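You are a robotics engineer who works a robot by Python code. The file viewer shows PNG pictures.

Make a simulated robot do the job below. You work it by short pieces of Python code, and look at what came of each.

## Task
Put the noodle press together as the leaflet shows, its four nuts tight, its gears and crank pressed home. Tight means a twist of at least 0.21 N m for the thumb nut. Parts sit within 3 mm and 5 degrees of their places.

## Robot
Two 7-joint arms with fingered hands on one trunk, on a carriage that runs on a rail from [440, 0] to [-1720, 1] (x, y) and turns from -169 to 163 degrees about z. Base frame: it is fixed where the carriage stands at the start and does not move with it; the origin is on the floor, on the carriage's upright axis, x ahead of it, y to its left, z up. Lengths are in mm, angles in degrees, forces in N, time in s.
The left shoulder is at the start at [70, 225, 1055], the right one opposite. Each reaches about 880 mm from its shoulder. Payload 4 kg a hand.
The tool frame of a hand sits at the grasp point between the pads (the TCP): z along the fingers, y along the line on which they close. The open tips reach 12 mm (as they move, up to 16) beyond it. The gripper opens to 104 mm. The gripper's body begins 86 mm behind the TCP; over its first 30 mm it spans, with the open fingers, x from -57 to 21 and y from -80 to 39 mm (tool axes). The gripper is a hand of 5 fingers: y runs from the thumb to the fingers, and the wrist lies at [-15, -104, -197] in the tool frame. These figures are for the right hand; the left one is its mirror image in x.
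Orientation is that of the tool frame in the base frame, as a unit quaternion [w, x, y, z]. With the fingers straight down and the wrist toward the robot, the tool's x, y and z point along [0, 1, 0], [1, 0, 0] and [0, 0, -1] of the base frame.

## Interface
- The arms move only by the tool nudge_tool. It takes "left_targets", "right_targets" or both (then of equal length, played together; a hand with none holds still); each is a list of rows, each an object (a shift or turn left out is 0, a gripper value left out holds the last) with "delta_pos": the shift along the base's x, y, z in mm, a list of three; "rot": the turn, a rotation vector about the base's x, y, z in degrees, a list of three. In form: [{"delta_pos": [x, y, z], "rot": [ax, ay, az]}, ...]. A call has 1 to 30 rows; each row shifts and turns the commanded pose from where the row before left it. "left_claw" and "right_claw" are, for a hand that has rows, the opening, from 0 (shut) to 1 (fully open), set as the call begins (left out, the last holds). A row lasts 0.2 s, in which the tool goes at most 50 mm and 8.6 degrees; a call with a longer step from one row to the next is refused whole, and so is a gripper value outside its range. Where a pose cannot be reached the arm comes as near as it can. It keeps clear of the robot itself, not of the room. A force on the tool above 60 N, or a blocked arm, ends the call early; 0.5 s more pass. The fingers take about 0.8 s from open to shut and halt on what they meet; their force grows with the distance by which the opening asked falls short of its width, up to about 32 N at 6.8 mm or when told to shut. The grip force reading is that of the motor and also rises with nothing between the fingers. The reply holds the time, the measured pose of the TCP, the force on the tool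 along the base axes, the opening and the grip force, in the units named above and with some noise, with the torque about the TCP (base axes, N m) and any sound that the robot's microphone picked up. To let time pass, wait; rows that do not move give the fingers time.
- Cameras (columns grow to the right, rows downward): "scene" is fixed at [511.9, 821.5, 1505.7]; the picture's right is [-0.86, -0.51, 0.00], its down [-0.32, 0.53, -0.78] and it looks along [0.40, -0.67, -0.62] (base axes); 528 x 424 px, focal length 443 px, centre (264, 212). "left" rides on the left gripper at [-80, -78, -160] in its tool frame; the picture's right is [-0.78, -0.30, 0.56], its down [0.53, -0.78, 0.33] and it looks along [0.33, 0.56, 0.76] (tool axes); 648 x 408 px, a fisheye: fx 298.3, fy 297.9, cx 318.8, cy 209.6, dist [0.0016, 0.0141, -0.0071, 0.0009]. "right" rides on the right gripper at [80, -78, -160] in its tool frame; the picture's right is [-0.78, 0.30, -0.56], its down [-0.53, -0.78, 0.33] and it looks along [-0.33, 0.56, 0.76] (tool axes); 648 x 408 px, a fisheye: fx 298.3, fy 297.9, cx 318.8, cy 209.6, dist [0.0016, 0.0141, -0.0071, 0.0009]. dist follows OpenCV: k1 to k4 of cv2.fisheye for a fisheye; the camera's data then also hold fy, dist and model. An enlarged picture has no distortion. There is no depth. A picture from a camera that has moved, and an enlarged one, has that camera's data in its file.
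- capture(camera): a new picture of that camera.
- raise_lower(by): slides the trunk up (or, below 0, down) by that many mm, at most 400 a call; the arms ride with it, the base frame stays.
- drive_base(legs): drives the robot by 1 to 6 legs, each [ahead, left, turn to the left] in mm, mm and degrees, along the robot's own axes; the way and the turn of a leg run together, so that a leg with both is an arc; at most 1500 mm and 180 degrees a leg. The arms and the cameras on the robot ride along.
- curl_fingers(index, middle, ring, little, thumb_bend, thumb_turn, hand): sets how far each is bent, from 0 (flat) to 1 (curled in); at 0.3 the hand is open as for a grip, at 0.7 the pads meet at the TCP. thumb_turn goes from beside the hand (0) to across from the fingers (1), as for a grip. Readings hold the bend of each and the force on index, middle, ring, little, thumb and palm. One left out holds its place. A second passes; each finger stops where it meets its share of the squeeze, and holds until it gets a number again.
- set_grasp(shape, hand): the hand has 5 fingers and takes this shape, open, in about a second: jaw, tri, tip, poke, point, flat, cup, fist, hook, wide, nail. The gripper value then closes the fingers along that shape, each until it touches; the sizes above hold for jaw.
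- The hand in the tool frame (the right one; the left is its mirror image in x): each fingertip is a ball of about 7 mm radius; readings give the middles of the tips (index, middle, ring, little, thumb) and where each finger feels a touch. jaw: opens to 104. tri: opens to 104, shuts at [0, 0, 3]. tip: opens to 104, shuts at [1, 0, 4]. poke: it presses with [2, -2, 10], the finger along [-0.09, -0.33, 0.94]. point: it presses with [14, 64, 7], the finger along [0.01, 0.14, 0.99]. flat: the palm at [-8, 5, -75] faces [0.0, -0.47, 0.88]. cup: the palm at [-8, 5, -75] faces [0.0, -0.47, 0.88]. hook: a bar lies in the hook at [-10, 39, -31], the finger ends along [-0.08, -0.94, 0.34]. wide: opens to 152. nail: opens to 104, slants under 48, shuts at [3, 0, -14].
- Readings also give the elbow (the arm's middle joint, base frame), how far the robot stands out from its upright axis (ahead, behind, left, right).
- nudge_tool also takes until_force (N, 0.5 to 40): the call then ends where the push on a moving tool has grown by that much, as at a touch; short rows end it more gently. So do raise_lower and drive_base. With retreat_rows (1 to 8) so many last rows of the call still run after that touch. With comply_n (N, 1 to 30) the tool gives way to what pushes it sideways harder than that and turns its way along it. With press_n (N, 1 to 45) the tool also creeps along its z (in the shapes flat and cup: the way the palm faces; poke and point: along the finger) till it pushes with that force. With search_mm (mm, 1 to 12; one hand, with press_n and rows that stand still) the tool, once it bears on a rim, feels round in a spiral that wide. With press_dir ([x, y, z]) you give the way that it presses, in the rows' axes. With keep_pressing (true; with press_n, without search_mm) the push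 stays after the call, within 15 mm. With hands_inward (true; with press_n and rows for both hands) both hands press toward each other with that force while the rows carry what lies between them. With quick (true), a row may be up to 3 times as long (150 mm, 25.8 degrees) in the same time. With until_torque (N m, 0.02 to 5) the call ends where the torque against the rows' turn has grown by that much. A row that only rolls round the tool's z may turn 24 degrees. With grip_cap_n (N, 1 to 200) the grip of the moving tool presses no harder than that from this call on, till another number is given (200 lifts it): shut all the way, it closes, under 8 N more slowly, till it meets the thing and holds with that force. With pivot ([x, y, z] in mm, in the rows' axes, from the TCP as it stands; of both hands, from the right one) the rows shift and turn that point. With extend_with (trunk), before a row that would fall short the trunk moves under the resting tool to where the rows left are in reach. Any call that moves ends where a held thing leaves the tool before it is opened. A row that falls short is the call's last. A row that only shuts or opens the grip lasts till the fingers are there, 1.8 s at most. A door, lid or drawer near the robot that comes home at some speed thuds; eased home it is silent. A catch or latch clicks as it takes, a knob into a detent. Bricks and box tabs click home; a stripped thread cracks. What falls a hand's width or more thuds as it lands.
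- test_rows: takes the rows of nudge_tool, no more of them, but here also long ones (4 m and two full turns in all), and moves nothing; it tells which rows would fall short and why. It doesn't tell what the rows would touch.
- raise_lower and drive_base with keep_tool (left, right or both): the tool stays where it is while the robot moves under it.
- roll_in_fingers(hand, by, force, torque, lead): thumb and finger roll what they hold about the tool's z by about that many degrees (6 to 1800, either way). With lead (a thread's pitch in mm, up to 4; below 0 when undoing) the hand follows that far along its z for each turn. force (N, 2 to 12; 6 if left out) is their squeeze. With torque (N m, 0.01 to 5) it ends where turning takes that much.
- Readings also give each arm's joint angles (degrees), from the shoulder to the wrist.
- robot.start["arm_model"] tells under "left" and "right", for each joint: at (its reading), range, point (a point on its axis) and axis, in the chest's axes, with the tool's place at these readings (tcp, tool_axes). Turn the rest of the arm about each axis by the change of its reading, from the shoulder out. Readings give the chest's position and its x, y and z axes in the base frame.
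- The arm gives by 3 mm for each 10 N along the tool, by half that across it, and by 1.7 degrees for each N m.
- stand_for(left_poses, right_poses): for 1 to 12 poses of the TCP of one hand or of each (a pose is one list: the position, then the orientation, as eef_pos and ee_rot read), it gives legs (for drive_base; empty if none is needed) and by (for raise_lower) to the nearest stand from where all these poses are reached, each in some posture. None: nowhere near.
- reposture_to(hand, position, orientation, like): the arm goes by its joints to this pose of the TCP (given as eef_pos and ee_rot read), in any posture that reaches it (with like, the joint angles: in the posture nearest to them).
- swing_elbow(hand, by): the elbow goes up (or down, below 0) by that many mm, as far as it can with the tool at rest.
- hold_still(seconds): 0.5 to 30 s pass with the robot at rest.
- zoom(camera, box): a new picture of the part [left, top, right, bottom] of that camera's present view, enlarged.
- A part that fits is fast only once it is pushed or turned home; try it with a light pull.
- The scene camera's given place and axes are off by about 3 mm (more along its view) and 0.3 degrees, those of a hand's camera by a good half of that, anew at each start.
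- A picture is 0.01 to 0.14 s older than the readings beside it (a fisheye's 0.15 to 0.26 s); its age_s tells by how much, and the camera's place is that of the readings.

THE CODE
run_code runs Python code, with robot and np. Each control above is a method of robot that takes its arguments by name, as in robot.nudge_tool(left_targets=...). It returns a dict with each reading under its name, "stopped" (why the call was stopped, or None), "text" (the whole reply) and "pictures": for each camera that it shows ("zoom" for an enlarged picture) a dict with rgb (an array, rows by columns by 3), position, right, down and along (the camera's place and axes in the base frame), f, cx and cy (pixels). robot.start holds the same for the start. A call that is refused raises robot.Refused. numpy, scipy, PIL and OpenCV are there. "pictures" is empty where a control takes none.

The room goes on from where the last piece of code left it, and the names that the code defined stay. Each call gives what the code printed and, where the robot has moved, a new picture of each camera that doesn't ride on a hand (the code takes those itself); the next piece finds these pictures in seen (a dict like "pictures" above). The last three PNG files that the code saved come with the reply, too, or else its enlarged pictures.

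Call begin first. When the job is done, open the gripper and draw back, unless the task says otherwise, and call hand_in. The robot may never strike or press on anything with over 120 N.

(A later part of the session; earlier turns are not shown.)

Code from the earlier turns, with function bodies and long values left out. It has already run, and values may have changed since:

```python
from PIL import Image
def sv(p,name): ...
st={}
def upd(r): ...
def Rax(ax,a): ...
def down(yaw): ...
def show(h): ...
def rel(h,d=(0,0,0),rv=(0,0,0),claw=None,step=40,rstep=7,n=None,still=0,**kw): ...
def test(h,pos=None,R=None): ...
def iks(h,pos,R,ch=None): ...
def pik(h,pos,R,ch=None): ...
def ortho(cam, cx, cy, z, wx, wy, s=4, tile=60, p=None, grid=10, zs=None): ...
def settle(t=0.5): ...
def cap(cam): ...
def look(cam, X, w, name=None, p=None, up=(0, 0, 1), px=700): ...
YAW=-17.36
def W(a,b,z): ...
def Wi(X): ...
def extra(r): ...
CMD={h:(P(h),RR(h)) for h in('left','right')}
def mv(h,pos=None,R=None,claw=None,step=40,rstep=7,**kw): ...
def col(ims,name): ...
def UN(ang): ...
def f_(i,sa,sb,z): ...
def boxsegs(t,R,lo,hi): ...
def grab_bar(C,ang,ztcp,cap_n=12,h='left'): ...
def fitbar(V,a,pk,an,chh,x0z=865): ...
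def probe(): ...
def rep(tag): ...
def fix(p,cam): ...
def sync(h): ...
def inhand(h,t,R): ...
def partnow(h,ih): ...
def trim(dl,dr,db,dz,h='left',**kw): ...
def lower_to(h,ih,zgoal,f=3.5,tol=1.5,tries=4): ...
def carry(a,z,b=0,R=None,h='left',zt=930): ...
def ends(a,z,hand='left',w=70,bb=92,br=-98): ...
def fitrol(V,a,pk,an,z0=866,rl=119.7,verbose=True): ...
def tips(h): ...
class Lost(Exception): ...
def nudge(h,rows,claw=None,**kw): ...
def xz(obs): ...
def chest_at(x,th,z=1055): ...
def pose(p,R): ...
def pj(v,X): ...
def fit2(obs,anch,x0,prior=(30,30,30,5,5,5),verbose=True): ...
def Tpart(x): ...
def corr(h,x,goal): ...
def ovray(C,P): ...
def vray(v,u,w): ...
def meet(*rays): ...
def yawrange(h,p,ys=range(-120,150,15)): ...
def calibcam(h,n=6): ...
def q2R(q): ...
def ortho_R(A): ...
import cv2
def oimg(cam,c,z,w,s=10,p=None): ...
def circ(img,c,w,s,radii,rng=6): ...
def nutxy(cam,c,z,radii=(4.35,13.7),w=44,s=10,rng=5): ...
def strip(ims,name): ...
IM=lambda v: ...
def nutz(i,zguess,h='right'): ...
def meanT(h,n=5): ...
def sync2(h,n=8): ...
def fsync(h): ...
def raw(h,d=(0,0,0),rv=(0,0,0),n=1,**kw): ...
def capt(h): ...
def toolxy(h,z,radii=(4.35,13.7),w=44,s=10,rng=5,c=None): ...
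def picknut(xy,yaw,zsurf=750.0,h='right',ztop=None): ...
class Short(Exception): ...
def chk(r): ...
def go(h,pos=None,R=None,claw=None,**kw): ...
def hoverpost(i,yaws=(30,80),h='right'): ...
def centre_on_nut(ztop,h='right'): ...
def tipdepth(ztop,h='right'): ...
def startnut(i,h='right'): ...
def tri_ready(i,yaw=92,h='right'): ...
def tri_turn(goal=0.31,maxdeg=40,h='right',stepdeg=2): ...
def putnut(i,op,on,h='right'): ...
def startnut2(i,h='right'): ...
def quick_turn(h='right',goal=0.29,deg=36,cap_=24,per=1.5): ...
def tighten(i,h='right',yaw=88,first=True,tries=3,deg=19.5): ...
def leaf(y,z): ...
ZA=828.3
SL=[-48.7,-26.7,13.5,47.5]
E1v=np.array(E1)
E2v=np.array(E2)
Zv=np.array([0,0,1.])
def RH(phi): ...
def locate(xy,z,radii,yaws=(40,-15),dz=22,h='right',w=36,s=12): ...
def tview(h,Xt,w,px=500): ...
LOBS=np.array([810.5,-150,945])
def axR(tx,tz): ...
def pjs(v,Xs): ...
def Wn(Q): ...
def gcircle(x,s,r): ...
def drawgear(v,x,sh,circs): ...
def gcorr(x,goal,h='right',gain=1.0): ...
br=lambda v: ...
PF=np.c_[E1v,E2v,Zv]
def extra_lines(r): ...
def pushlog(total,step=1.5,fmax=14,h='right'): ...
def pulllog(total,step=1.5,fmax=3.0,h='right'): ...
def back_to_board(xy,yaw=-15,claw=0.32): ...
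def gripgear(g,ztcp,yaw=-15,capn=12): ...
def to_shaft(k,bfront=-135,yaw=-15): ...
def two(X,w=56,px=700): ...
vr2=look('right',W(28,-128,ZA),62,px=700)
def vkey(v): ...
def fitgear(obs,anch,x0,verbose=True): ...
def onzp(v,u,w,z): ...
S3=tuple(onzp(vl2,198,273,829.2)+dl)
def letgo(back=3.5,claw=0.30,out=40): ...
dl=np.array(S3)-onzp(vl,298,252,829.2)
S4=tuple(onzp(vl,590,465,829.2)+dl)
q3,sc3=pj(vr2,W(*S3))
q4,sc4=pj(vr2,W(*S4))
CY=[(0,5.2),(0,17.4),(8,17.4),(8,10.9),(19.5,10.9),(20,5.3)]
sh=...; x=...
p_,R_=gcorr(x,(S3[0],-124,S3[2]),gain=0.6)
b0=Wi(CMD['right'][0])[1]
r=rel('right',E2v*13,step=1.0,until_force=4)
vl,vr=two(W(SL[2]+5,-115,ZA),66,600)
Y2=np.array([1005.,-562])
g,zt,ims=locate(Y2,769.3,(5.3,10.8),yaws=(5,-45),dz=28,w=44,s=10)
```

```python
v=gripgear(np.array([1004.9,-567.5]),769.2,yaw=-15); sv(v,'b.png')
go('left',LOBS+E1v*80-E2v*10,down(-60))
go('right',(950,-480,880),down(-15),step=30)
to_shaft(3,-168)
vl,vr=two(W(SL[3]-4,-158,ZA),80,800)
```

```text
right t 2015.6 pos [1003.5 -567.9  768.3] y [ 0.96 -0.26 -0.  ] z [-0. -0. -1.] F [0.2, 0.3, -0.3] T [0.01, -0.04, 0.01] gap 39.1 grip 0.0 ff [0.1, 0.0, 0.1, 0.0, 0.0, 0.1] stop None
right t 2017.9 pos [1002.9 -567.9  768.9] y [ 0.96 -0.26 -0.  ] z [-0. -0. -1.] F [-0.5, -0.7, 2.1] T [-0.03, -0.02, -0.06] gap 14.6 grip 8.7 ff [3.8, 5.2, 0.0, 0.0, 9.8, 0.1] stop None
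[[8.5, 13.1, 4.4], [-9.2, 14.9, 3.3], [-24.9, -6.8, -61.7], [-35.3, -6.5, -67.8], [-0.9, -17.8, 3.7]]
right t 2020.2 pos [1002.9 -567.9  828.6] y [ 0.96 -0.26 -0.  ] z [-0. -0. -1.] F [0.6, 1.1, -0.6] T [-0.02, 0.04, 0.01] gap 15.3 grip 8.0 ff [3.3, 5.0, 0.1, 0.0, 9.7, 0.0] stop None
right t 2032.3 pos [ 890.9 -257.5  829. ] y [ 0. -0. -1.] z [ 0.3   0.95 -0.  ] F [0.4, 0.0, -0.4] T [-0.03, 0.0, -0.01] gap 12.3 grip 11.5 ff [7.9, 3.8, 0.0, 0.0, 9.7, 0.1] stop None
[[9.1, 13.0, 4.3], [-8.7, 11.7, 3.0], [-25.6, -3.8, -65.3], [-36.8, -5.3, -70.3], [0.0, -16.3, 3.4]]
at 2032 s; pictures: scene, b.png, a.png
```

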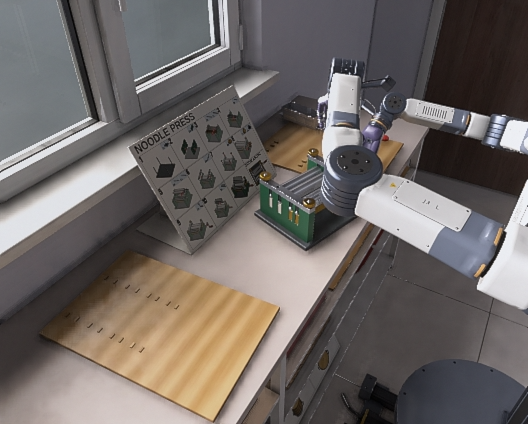

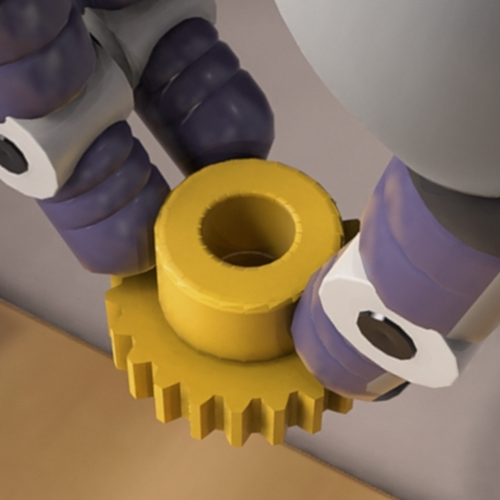

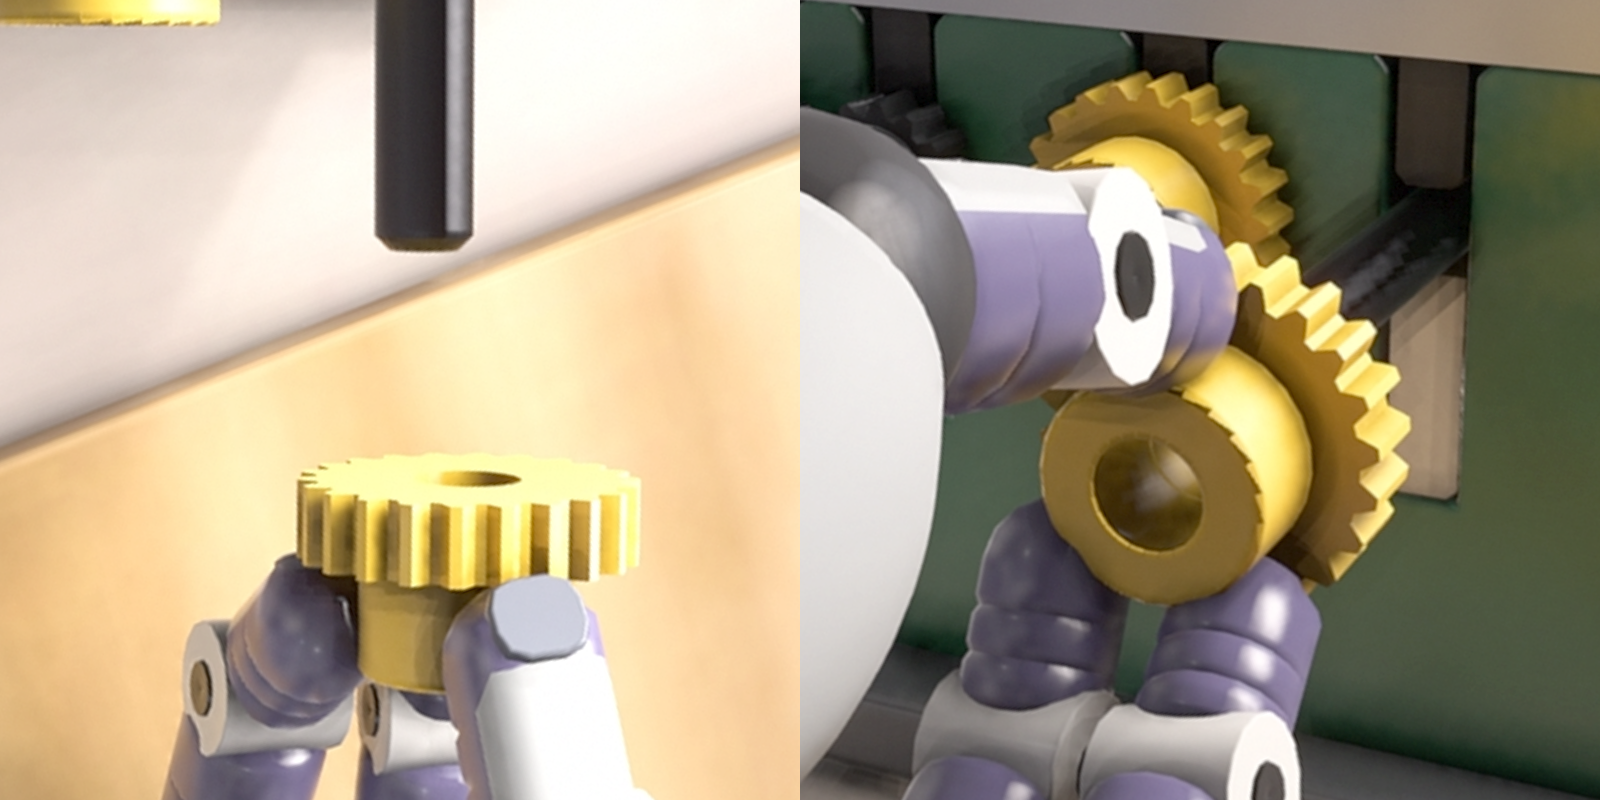

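```python
def pseudo(v,p,sh=(0.45,-0.35)):
    q,sc=pj(v,W(*p)); q=q+np.array(sh)/sc; return (v,q[0],q[1],p)
x,sh=fitgear([(vl,470,478,0,0),(vl,463,678,19.7,0),(vl,466,505,0,17.4),(vl,460,590,8,17.4),(vr,347,492,20,0),(vr,511,465,8,10.9),(vr,610,421,0,17.4),(vr,598,371,0,17.4),(vr,575,326,0,17.4),(vr,541,288,0,17.4),(vr,608,469,0,17.4)],
             [(vl,424,249,S4),pseudo(vr,S4)],(SL[3]+3,-166,ZA,2,3))
p_,R_=gcorr(x,(S4[0],-148.5,S4[2])); print(Wi(p_))
go('right',p_,R_,step=4,rstep=2); show('right')
vl,vr=two(W(SL[3],-150,ZA),70,750)
```

```text
gear [  50.88 -166.44  830.52    1.27    0.22] sd [0.27 0.28 0.34 0.77 0.77] shifts [-0.6  0.   0.5 -0.3]
res [-0.1  0.4  0.1 -0.4  0.1 -0.1 -0.3 -0.   0.1  0.   0.  -0.  -0.   0.1 -0.   0.   0.1  0. ]
[  43.49 -167.95  828.17]
right t 2033.8 pos [ 892.2 -239.4  826. ] y [-0. -0. -1.] z [ 0.28  0.96 -0.  ] F [0.0, -0.5, 0.2] T [-0.01, -0.02, 0.03] gap 12.3 grip 11.8 ff [8.0, 3.6, 0.0, 0.0, 9.7, 0.0] stop None
at 2034 s; pictures: scene, a.png
```

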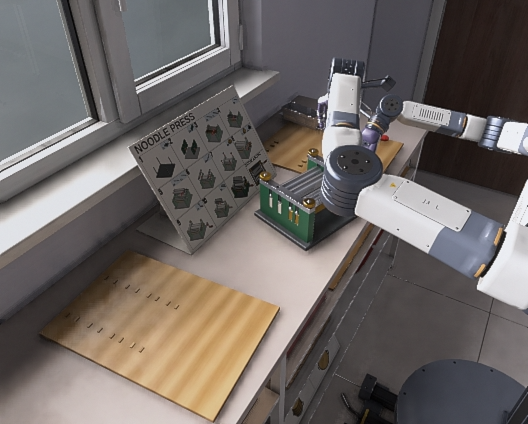

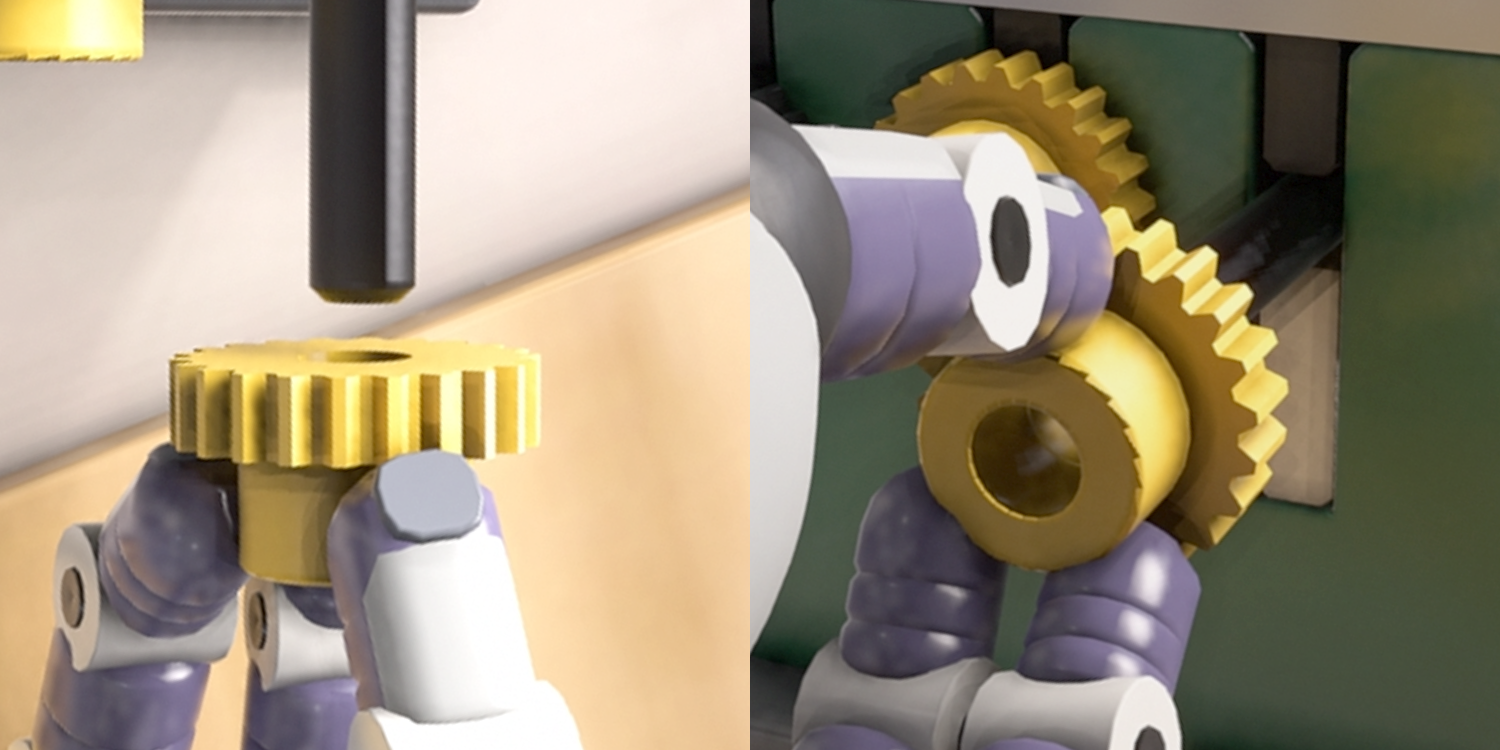

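```python
x,sh=fitgear([(vl,355,357,0,0),(vl,355,570,19.7,0),(vl,350,377,0,17.4),(vl,346,466,8,17.4),(vr,276,461,20,0),(vr,441,430,8,10.9),(vr,537,386,0,17.4),(vr,525,337,0,17.4),(vr,502,292,0,17.4),(vr,467,254,0,17.4),(vr,536,434,0,17.4)],
             [(vl,362,302,S4),pseudo(vr,S4)],(SL[3],-148,ZA,0,0))
p_,R_=gcorr(x,(S4[0],-146.5,S4[2]),gain=0.6); print(Wi(p_)-Wi(CMD['right'][0]))
go('right',p_,R_,step=2,rstep=2)
b0=Wi(CMD['right'][0])[1]
r=rel('right',E2v*13,step=1.0,until_force=3.5); show('right'); print(Wi(CMD['right'][0])[1]-b0)
if not r['stopped']:
    r=rel('right',E2v*24,step=1.5,until_force=3.5); show('right'); print(Wi(CMD['right'][0])[1]-b0)
if not r['stopped']: s=pushlog(16.5,1.5,7)
vl,vr=two(W(SL[3]-5,-120,ZA),70,600)
```

```text
gear [  46.03 -148.76  826.56   -0.77   -0.36] sd [0.27 0.28 0.34 0.77 0.77] shifts [-0.1 -0.  -0.  -0.2]
res [-0.4  0.3 -0.1 -0.1 -0.   0.1 -0.2 -0.   0.1  0.2  0.2  0.1  0.1  0.2  0.5 -0.2 -0.5  0.2]
[0.23 2.28 2.56]
right t 2038.0 pos [ 896.8 -225.5  828.6] y [-0. -0. -1.] z [ 0.28  0.96 -0.  ] F [-1.0, -1.2, -1.3] T [-0.05, 0.01, -0.02] gap 12.8 grip 12.5 ff [9.7, 4.7, 0.0, 0.0, 10.0, 0.0] stop None
13.015260495423178
right t 2041.6 pos [ 902.6 -203.3  828.5] y [-0. -0. -1.] z [ 0.28  0.96 -0.  ] F [0.3, -0.6, -2.6] T [-0.07, 0.0, 0.01] gap 12.8 grip 11.6 ff [9.9, 3.6, 0.0, 0.0, 9.4, 0.0] stop None
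36.86613248428287
1.5 F [ 0.2 -0.6 -1.1] b -128.7 [9.6, 3.5, 0.0, 0.0, 9.9, 0.0] []
3.0 F [ 0.4 -1.1 -2.4] b -127.0 [9.8, 3.0, 0.0, 0.0, 9.5, 0.1] []
4.5 F [ 0.7 -1.4 -2.2] b -125.3 [9.6, 2.9, 0.0, 0.0, 9.9, 0.0] []
6.0 F [ 0.1 -1.2 -2. ] b -124.1 [10.0, 4.0, 0.0, 0.1, 9.3, 0.1] []
7.5 F [ 0.3 -1.1 -2.1] b -122.6 [8.2, 3.2, 0.0, 0.0, 8.4, 0.0] []
9.0 F [ 0.1 -1.3 -1.2] b -119.9 [9.0, 3.6, 0.0, 0.0, 9.9, 0.0] []
10.5 F [-0.2 -2.6 -1.7] b -119.6 [11.2, 2.9, 0.0, 0.0, 9.6, 0.1] ['heard: snap']
12.0 F [-0.8 -5.5 -2. ] b -119.4 [12.8, 2.4, 0.0, 0.0, 9.7, 0.1] []
13.5 F [ 0.3 -6.7 -1. ] b -119.4 [13.3, 2.3, 0.0, 0.0, 10.1, 0.1] []
15.0 F [ -1.2 -10.3  -1.7] b -119.4 [16.0, 3.0, 0.0, 0.1, 10.6, 0.1] []
at 2053 s; pictures: scene, a.png
```

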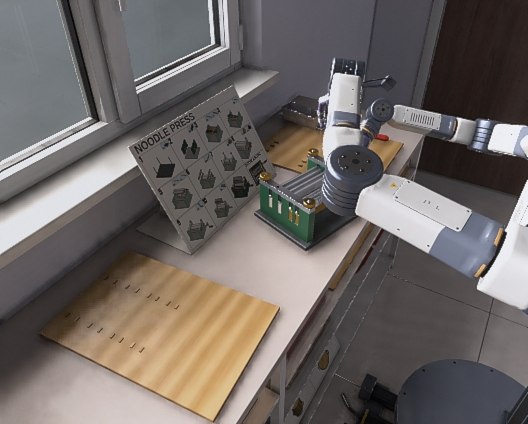

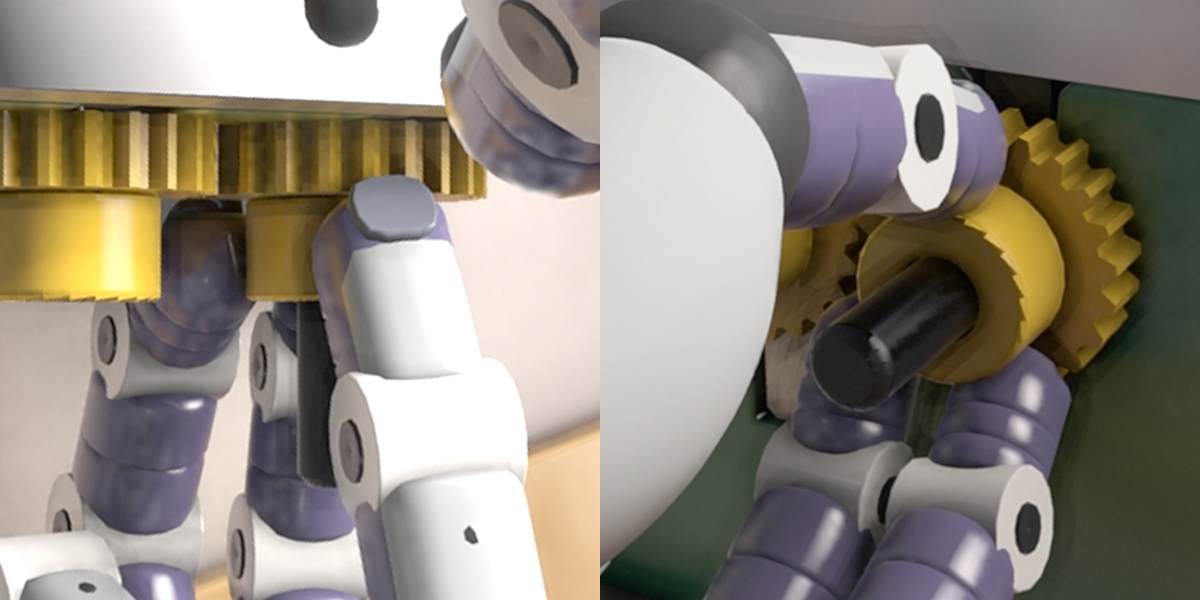

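```python
letgo(claw=0.36,out=60)
vl,vr=two(W(5,-118,ZA),150,700)
back_to_board(np.array([900.,-480]),claw=0.38)
r=robot.set_grasp(shape='jaw',hand='right'); upd(r)
go('right',(935,-560,835),down(-5),claw=0.3); settle(0.5); show('right')
pA=capt('right')
imA,zs=ortho('right',885,-538,761,120,110,s=8,p=pA); imA.save('b.png')
go('right',(935,-540,835),down(-70)); settle(0.5); show('right')
pB=capt('right')
imB,zs=ortho('right',885,-538,761,120,110,s=8,p=pB); imB.save('c.png')
print(pA['position'],pB['position'])
```

```text
right t 2056.3 pos [ 906.7 -194.4  828.4] y [-0. -0. -1.] z [ 0.28  0.96 -0.  ] F [0.9, 0.7, 0.2] T [0.03, 0.03, 0.0] gap 36.7 grip 0.1 ff [0.1, 0.1, 0.0, 0.0, 0.0, 0.0] stop None
right t 2068.2 pos [ 933.  -559.   834.8] y [ 1.   -0.09 -0.  ] z [-0. -0. -1.] F [0.1, -0.1, 0.3] T [0.01, -0.03, 0.0] gap 32.7 grip 0.1 ff [0.0, 0.0, 0.0, 0.0, 0.1, 0.1] stop None
right t 2071.2 pos [ 934.2 -539.2  834.5] y [ 0.34 -0.94 -0.  ] z [-0.  0. -1.] F [-0.4, 0.4, 0.2] T [-0.02, 0.04, -0.03] gap 32.7 grip 0.0 ff [0.0, 0.0, 0.1, 0.0, 0.0, 0.1] stop None
[ 863.95 -473.61  993.1 ] [ 983.06 -439.43  993.09]
at 2071 s; pictures: scene, a.png, b.png, c.png
```

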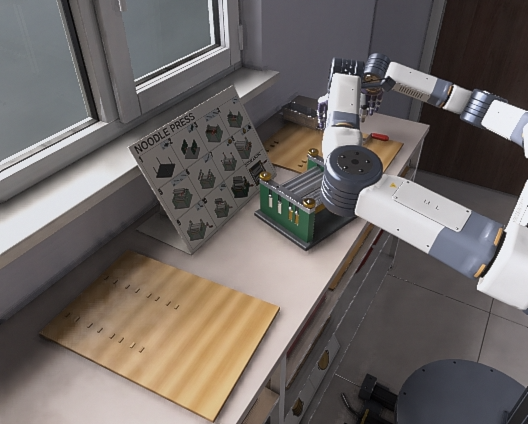

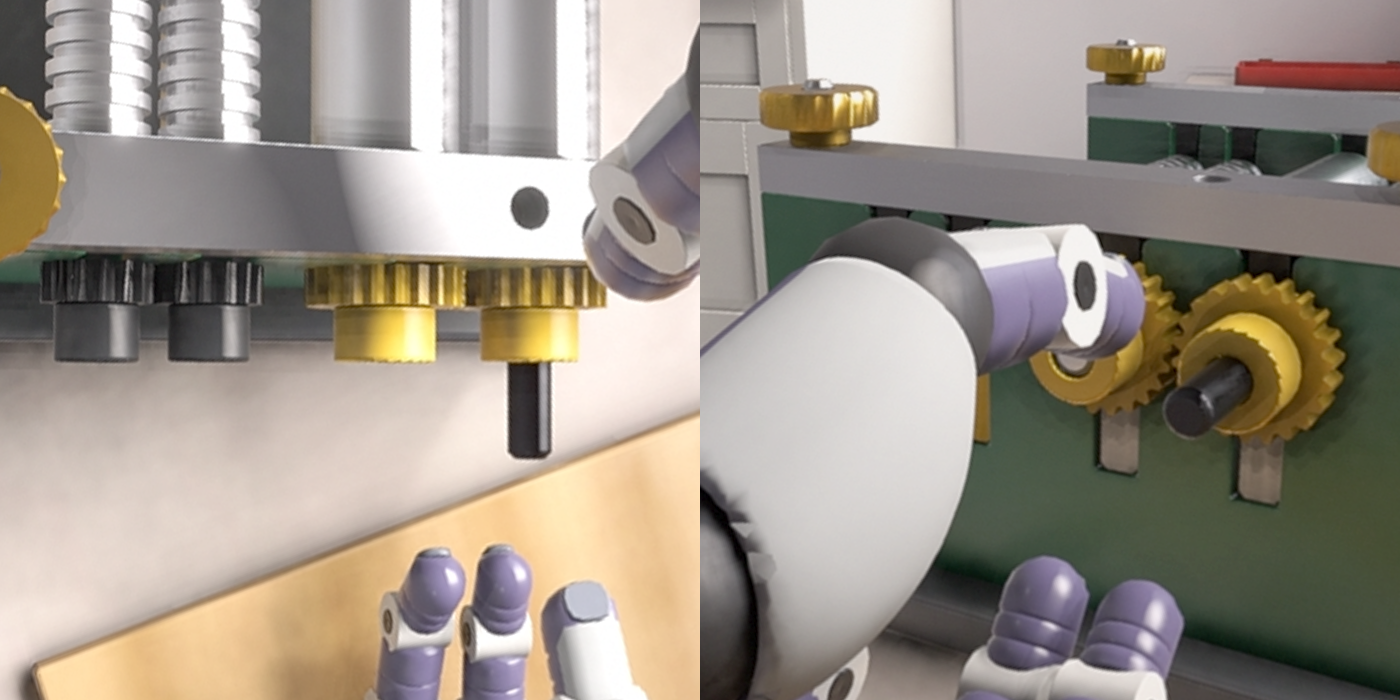

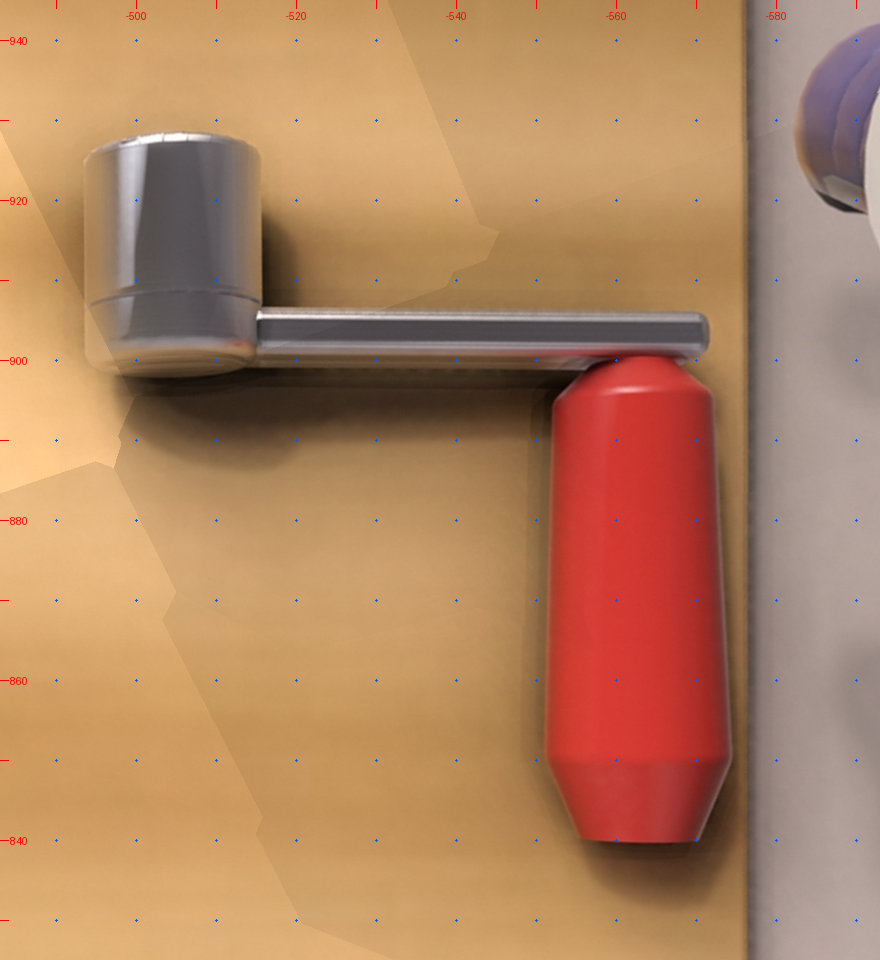

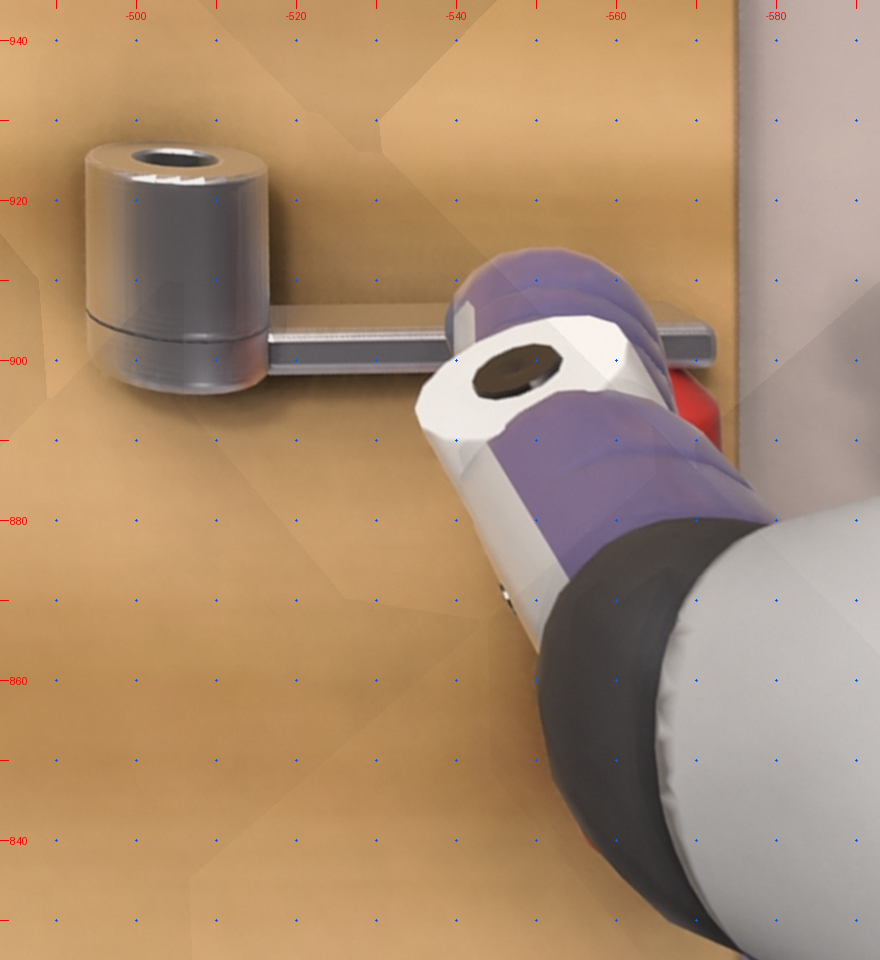

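```python
gc=np.array([902.7,-534.0])
go('right',(gc[0],gc[1],820),down(0),claw=0.25)
go('right',(gc[0],gc[1],785),down(0),step=15)
r=mv('right',(gc[0],gc[1],766),down(0),step=3,until_force=2.5)
if not r['stopped']: r=rel('right',(0,0,-6),step=0.7,until_force=2)
print('touch',CMD['right'][0],bool(r['stopped']))
raw('right',(0,0,0.9),n=2); show('right')
va=tview('right',(0,0,3),110,600)
r=robot.nudge_tool(right_targets=[{}]*6,right_claw=0.0,grip_cap_n=20); upd(r); show('right'); print(st['right_fingertips'])
vb=tview('right',(0,0,3),110,600)
rel('right',(0,0,12),step=3,still=2); show('right'); print(st['right_mean force'])
rel('right',(0,0,30),step=10,still=2); show('right'); print(st['right_fingertips'])
vc=tview('right',(0,0,3),110,600)
strip([IM(va),IM(vb),IM(vc)],'a.png')
print(meanT('right',6))
```

```text
>> stopped in row 8 (right hand): the force on the tool changed by as much as was asked; the commanded pose now lies on the row's line, as far along as the tool got
touch [ 902.55 -533.95  762.9 ] True
right t 2079.6 pos [ 902.9 -534.2  763.7] y [ 1. -0. -0.] z [-0.  0. -1.] F [-0.5, -0.1, 0.0] T [-0.01, 0.01, -0.02] gap 24.3 grip 0.1 ff [0.0, 0.0, 0.0, 0.0, 0.0, 0.0] stop None
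right t 2081.6 pos [ 903.  -534.2  763.8] y [ 1. -0. -0.] z [-0.  0. -1.] F [1.0, -0.1, 0.2] T [0.02, -0.02, 0.01] gap 0.1 grip 20.3 ff [14.7, 3.5, 2.7, 0.0, 20.8, 0.0] stop None
[[8.8, 6.4, 5.0], [-10.4, 5.9, 3.0], [-27.9, 5.3, -0.1], [-44.0, 1.9, -12.3], [1.7, -9.6, 2.7]]
right t 2082.9 pos [ 903.9 -533.5  776.5] y [ 1. -0. -0.] z [-0.  0. -1.] F [-0.4, -0.1, -0.7] T [0.0, -0.01, 0.01] gap 0.1 grip 20.1 ff [14.4, 3.3, 3.3, 0.0, 20.9, 0.1] stop None
[-0.21, -0.07, -0.45]
right t 2084.0 pos [ 903.  -534.5  806.1] y [ 1. -0. -0.] z [-0.  0. -1.] F [0.2, -0.6, -1.5] T [-0.01, 0.01, -0.03] gap 0.1 grip 20.0 ff [13.7, 3.6, 2.3, 0.0, 19.7, 0.0] stop None
[[6.2, 7.1, 4.8], [-10.4, 5.9, 3.0], [-26.2, 2.8, -0.7], [-44.0, 1.9, -12.3], [0.8, -7.8, 3.1]]
(array([ 0.02, -0.02,  0.01]), array([-0.  , -0.01, -0.79]))
at 2087 s; pictures: scene, a.png
```

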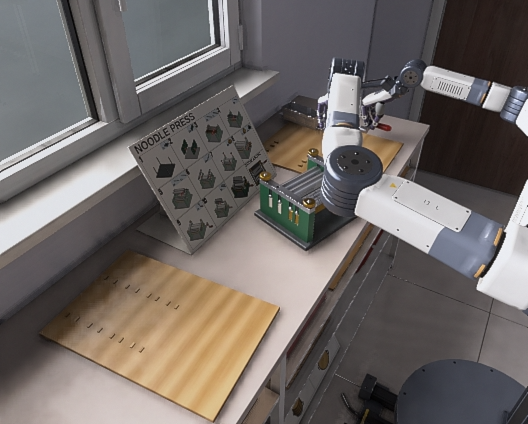

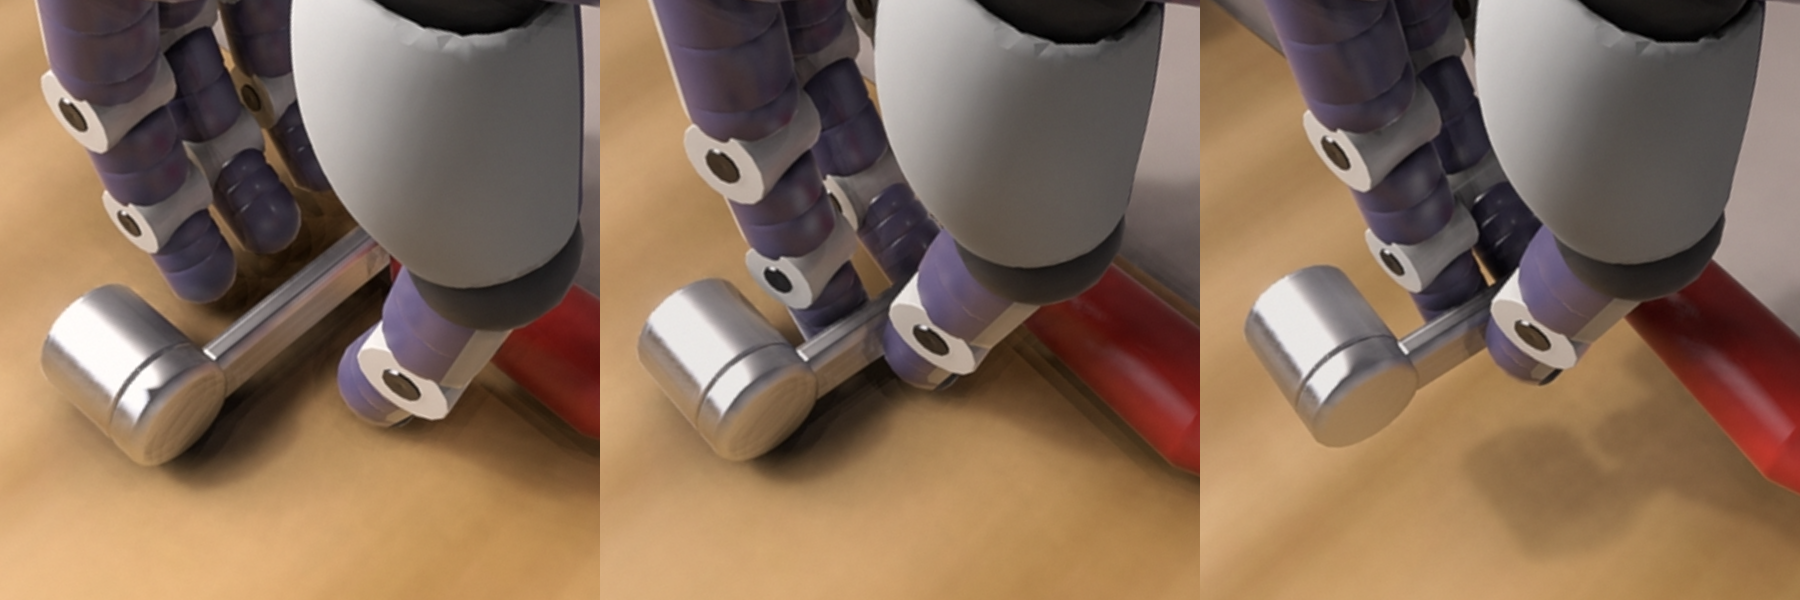

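```python
RLv=Rax(list(E2v),-45)@down(YAW); print(RLv.T@np.c_[E1v,E2v,Zv])
PLv=W(-75,-70,930)
pik('left',PLv,RLv)
go('left',W(-70,-70,960),down(-40))
test('left',PLv,RLv)
go('left',PLv,RLv); show('left'); print(st['left_joint angles'],st['left_elbow'])
go('right',(905,-450,870),down(20),step=20,rstep=4)
RK=down(90+YAW)
go('right',W(76,-250,870),RK,step=20,rstep=4)
go('right',W(76,-192,832),RK,step=12); show('right'); print(st['right_fingertips'],st['right_joint angles'])
sv(cap('left'),'b.png')
X=W(52,-165,829)
vl=look('left',X,90,px=800); vr=look('right',X,90,px=800,up=tuple(E2v))
strip([br(vl),br(vr)],'a.png')
```

```text
[[-0.    1.   -0.  ]
 [ 0.71  0.    0.71]
 [ 0.71  0.   -0.71]]
    [ 59.   7. -72. 123. -13. -92.  63.] margin 21 elbow [668. 249. 856.]
    [ 119.    2. -118.  123. -159.   87.  -54.] margin 5 elbow [ 677.  219. 1181.]
    [  42.   -1.  -59.  123.  158.   86. -136.] margin 6 elbow [609. 204. 780.]
    [ 47.   2. -63. 123. -19. -88.  50.] margin 21 elbow [630. 221. 801.]
    [ 33.  -7. -53. 123. -26. -81.  33.] margin 16 elbow [565. 168. 750.]
every row is in reach
left fingertips at the last pose, as now bent (base frame): [[821.0, -120.0, 938.0], [826.0, -104.0, 938.0], [828.0, -88.0, 941.0], [826.0, -72.0, 951.0], [801.0, -108.0, 917.0]]
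left t 2090.5 pos [ 808.1 -112.4  929.1] y [ 0.68 -0.21  0.7 ] z [ 0.67 -0.21 -0.71] F [-0.4, -0.6, 0.3] T [0.0, -0.03, 0.01] gap 16.9 grip 0.1 ff [0.0, 0.0, 0.1, 0.0, 0.0, 0.1] stop None
[95.6, 9.8, -99.8, 123.2, 8.8, -93.7, 101.1] [714.1, 264.2, 1053.5]
right t 2097.3 pos [ 916.8 -273.1  831.8] y [ 0.3   0.95 -0.  ] z [ 0. -0. -1.] F [0.4, 0.4, -0.8] T [0.07, 0.0, 0.01] gap 0.1 grip 19.8 ff [14.2, 2.8, 1.7, 0.1, 18.7, 0.0] stop None
[[4.1, 5.4, 4.3], [-11.2, 5.6, 4.6], [-28.2, 5.1, 0.2], [-44.0, 1.9, -12.3], [-0.3, -9.3, 4.4]] [65.3, 47.1, -47.4, 76.7, 95.8, -84.5, -49.4]
at 2097 s; pictures: scene, b.png, a.png
```

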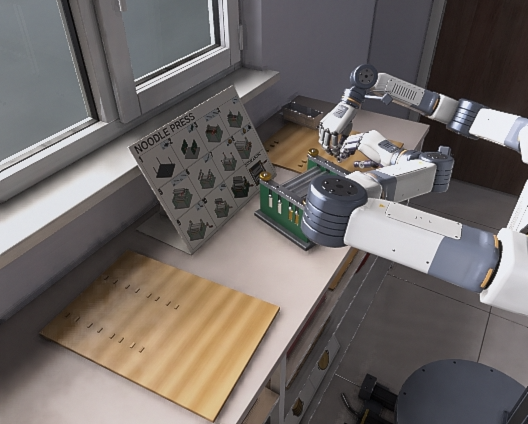

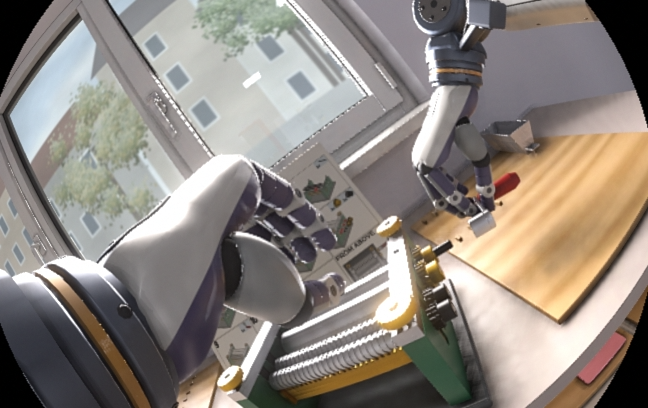

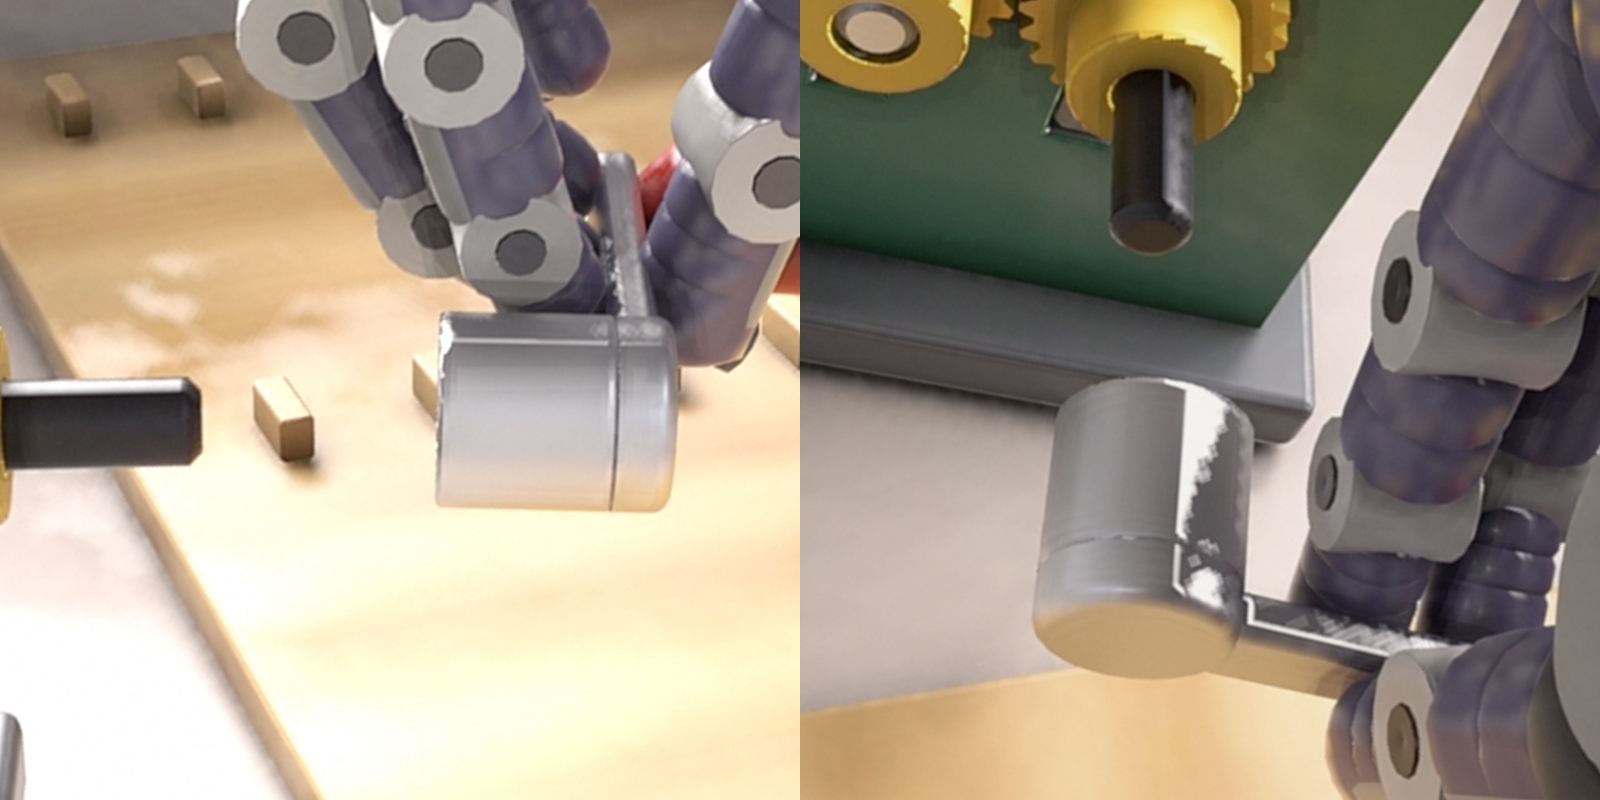

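```python
s4,e=meet(vray(vl,202,421),vray(vr,352,235)); print(Wi(s4),e,np.array(S4))
S4b=tuple(Wi(s4))
CK=[(0,5.3),(0.8,11),(19.3,11),(24,11),(26,9)]
x,sh=fitgear([(vl,441,409,0.3,0),(vl,443,312,0.8,11),(vl,439,506,0.8,11),(vl,614,413,19.3,11),(vl,600,315.5,18,11),(vl,600,510.5,18,11),
              (vr,345,378,0.8,11),(vr,257,425,0.8,11),(vr,454,435,0.8,11),(vr,340,535,19.3,11),(vr,233,608,24,11),(vr,446,618,24,11),(vr,337,638,26,0)],
             [(vl,202,421,S4b),(vr,352,235,S4b)],(SL[3],-169,829,3,0))
strip([drawgear(vl,x,sh,CK),drawgear(vr,x,sh,CK)],'b.png')
```

```text
[  46.14 -143.31  829.5 ] [0.5, 0.5] [  46.41 -142.97  829.2 ]
gear [  47.01 -169.17  829.66    3.29    0.71] sd [0.35 0.23 0.39 0.55 0.78] shifts [-0.4 -0.5 -0.3  0.4]
res [-0.3  0.2 -0.1 -0.2  0.2  0.1 -0.3  0.2  0.1  0.2  0.2 -0.1 -0.2  0.1  0.3 -0.  -0.1 -0.1  0. ]
at 2097 s; pictures: b.png
```

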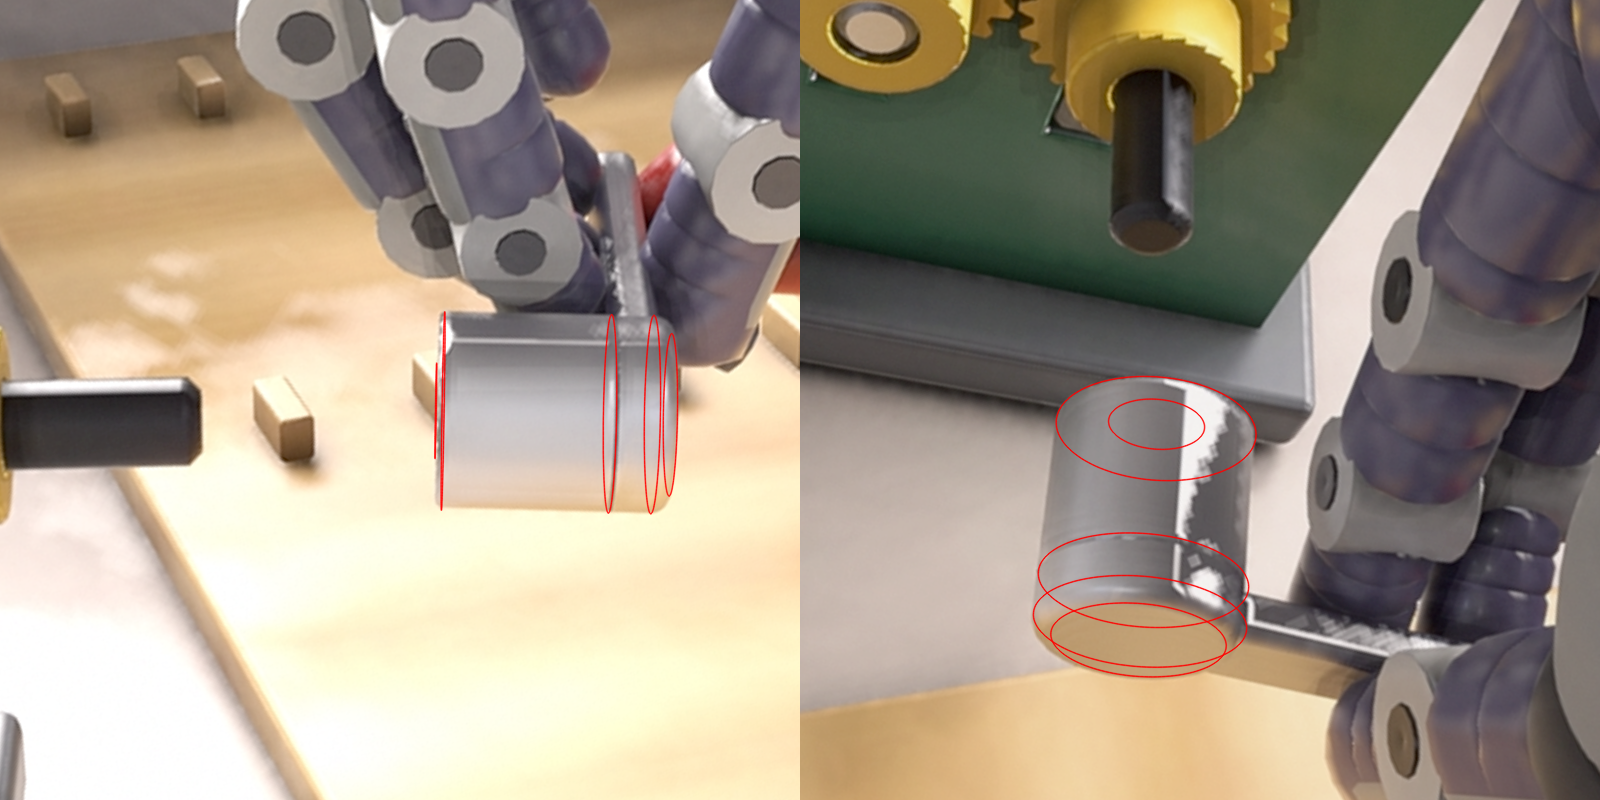

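```python
vh=look('left',W(80,-170,870),150,px=900)
im=np.asarray(br(vh)).copy()
for b in range(-230,-110,10):
    for z in range(820,950,10):
        q,_=pj(vh,W(85,b,z)); cv2.circle(im,(int(q[0]),int(q[1])),2,(255,0,0),-1)
    q,_=pj(vh,W(85,b,812)); cv2.putText(im,str(b),(int(q[0])-20,int(q[1])),0,0.45,(255,0,0),1)
for z in range(820,950,20):
    q,_=pj(vh,W(85,-112,z)); cv2.putText(im,str(z),(int(q[0])-20,int(q[1])),0,0.45,(255,0,0),1)
Image.fromarray(im).save('a.png')
hub=W(S4b[0],-146,S4b[2])
for xc in (310,400):
  for lean in (30,45,60,-70):
    Rl=Rax(list(E2v),lean); p=hub+Rl@(W(76,-146,832)-hub)
    s=iks('right',p,Rl@RK,chest_at(xc,0,1030)); print(xc,lean,np.round(Wi(p)),(Rl@RK)[:,2]@PF,len(s))
    pik('right',p,Rl@RK,chest_at(xc,0,1030))
```

```text
310 30 [  73. -146.  817.] [-0.5   0.   -0.87] 3
    [ 79.  29. -68.  37. 117. -99. -52.] margin 16 elbow [ 682. -373.  977.]
    [ 80.  29. -72.  37. -60.  98. 127.] margin 17 elbow [ 682. -375.  983.]
    [ 86.  30. -91.  37. -44.  93. 124.] margin 22 elbow [ 683. -378. 1007.]
310 45 [  69. -146.  810.] [-0.71 -0.   -0.71] 0
310 60 [  63. -146.  805.] [-0.87  0.   -0.5 ] 0
310 -70 [  54. -146.  858.] [ 0.94 -0.   -0.34] 4
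    [ 36.  59. -45. 125.  17. -41. -25.] margin 19 elbow [ 501. -511.  890.]
    [  18.   38.  -15.  125. -151.   52.  121.] margin 13 elbow [ 481. -428.  776.]
    [ 117.   57. -141.  125.  164.   41. -138.] margin 0 elbow [ 562. -502. 1106.]
    [ 49.  64. -60. 125.  12. -39. -14.] margin 19 elbow [ 510. -523.  928.]
400 30 [  73. -146.  817.] [-0.5   0.   -0.87] 3
    [ 66.  47. -59.  74. 117. -92. -37.] margin 23 elbow [ 700. -460.  941.]
    [ 68.  47. -62.  74. -62.  91. 143.] margin 24 elbow [ 700. -462.  947.]
    [ 81.  50. -85.  74. -49.  83. 137.] margin 32 elbow [ 702. -472.  997.]
400 45 [  69. -146.  810.] [-0.71 -0.   -0.71] 2
    [  68.   41.  -64.   60.  126. -100.  -36.] margin 15 elbow [ 721. -436.  939.]
    [ 74.  43. -77.  60. -46.  96. 141.] margin 19 elbow [ 723. -443.  964.]
400 60 [  63. -146.  805.] [-0.87  0.   -0.5 ] 2
    [  68.   35.  -67.   47.  133. -109.  -34.] margin 6 elbow [ 739. -407.  928.]
    [ 76.  37. -88.  47. -32. 104. 140.] margin 11 elbow [ 746. -413.  961.]
400 -70 [  54. -146.  858.] [ 0.94 -0.   -0.34] 3
    [ 23.  70. -40. 142.   6. -45. -13.] margin 2 elbow [ 536. -539.  917.]
    [   1.   24.    1.  142. -150.   63.  106.] margin 2 elbow [ 493. -362.  719.]
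    [ 116.   69. -141.  142.  164.   48. -150.] margin 0 elbow [ 596. -538. 1073.]
at 2097 s; pictures: a.png
```

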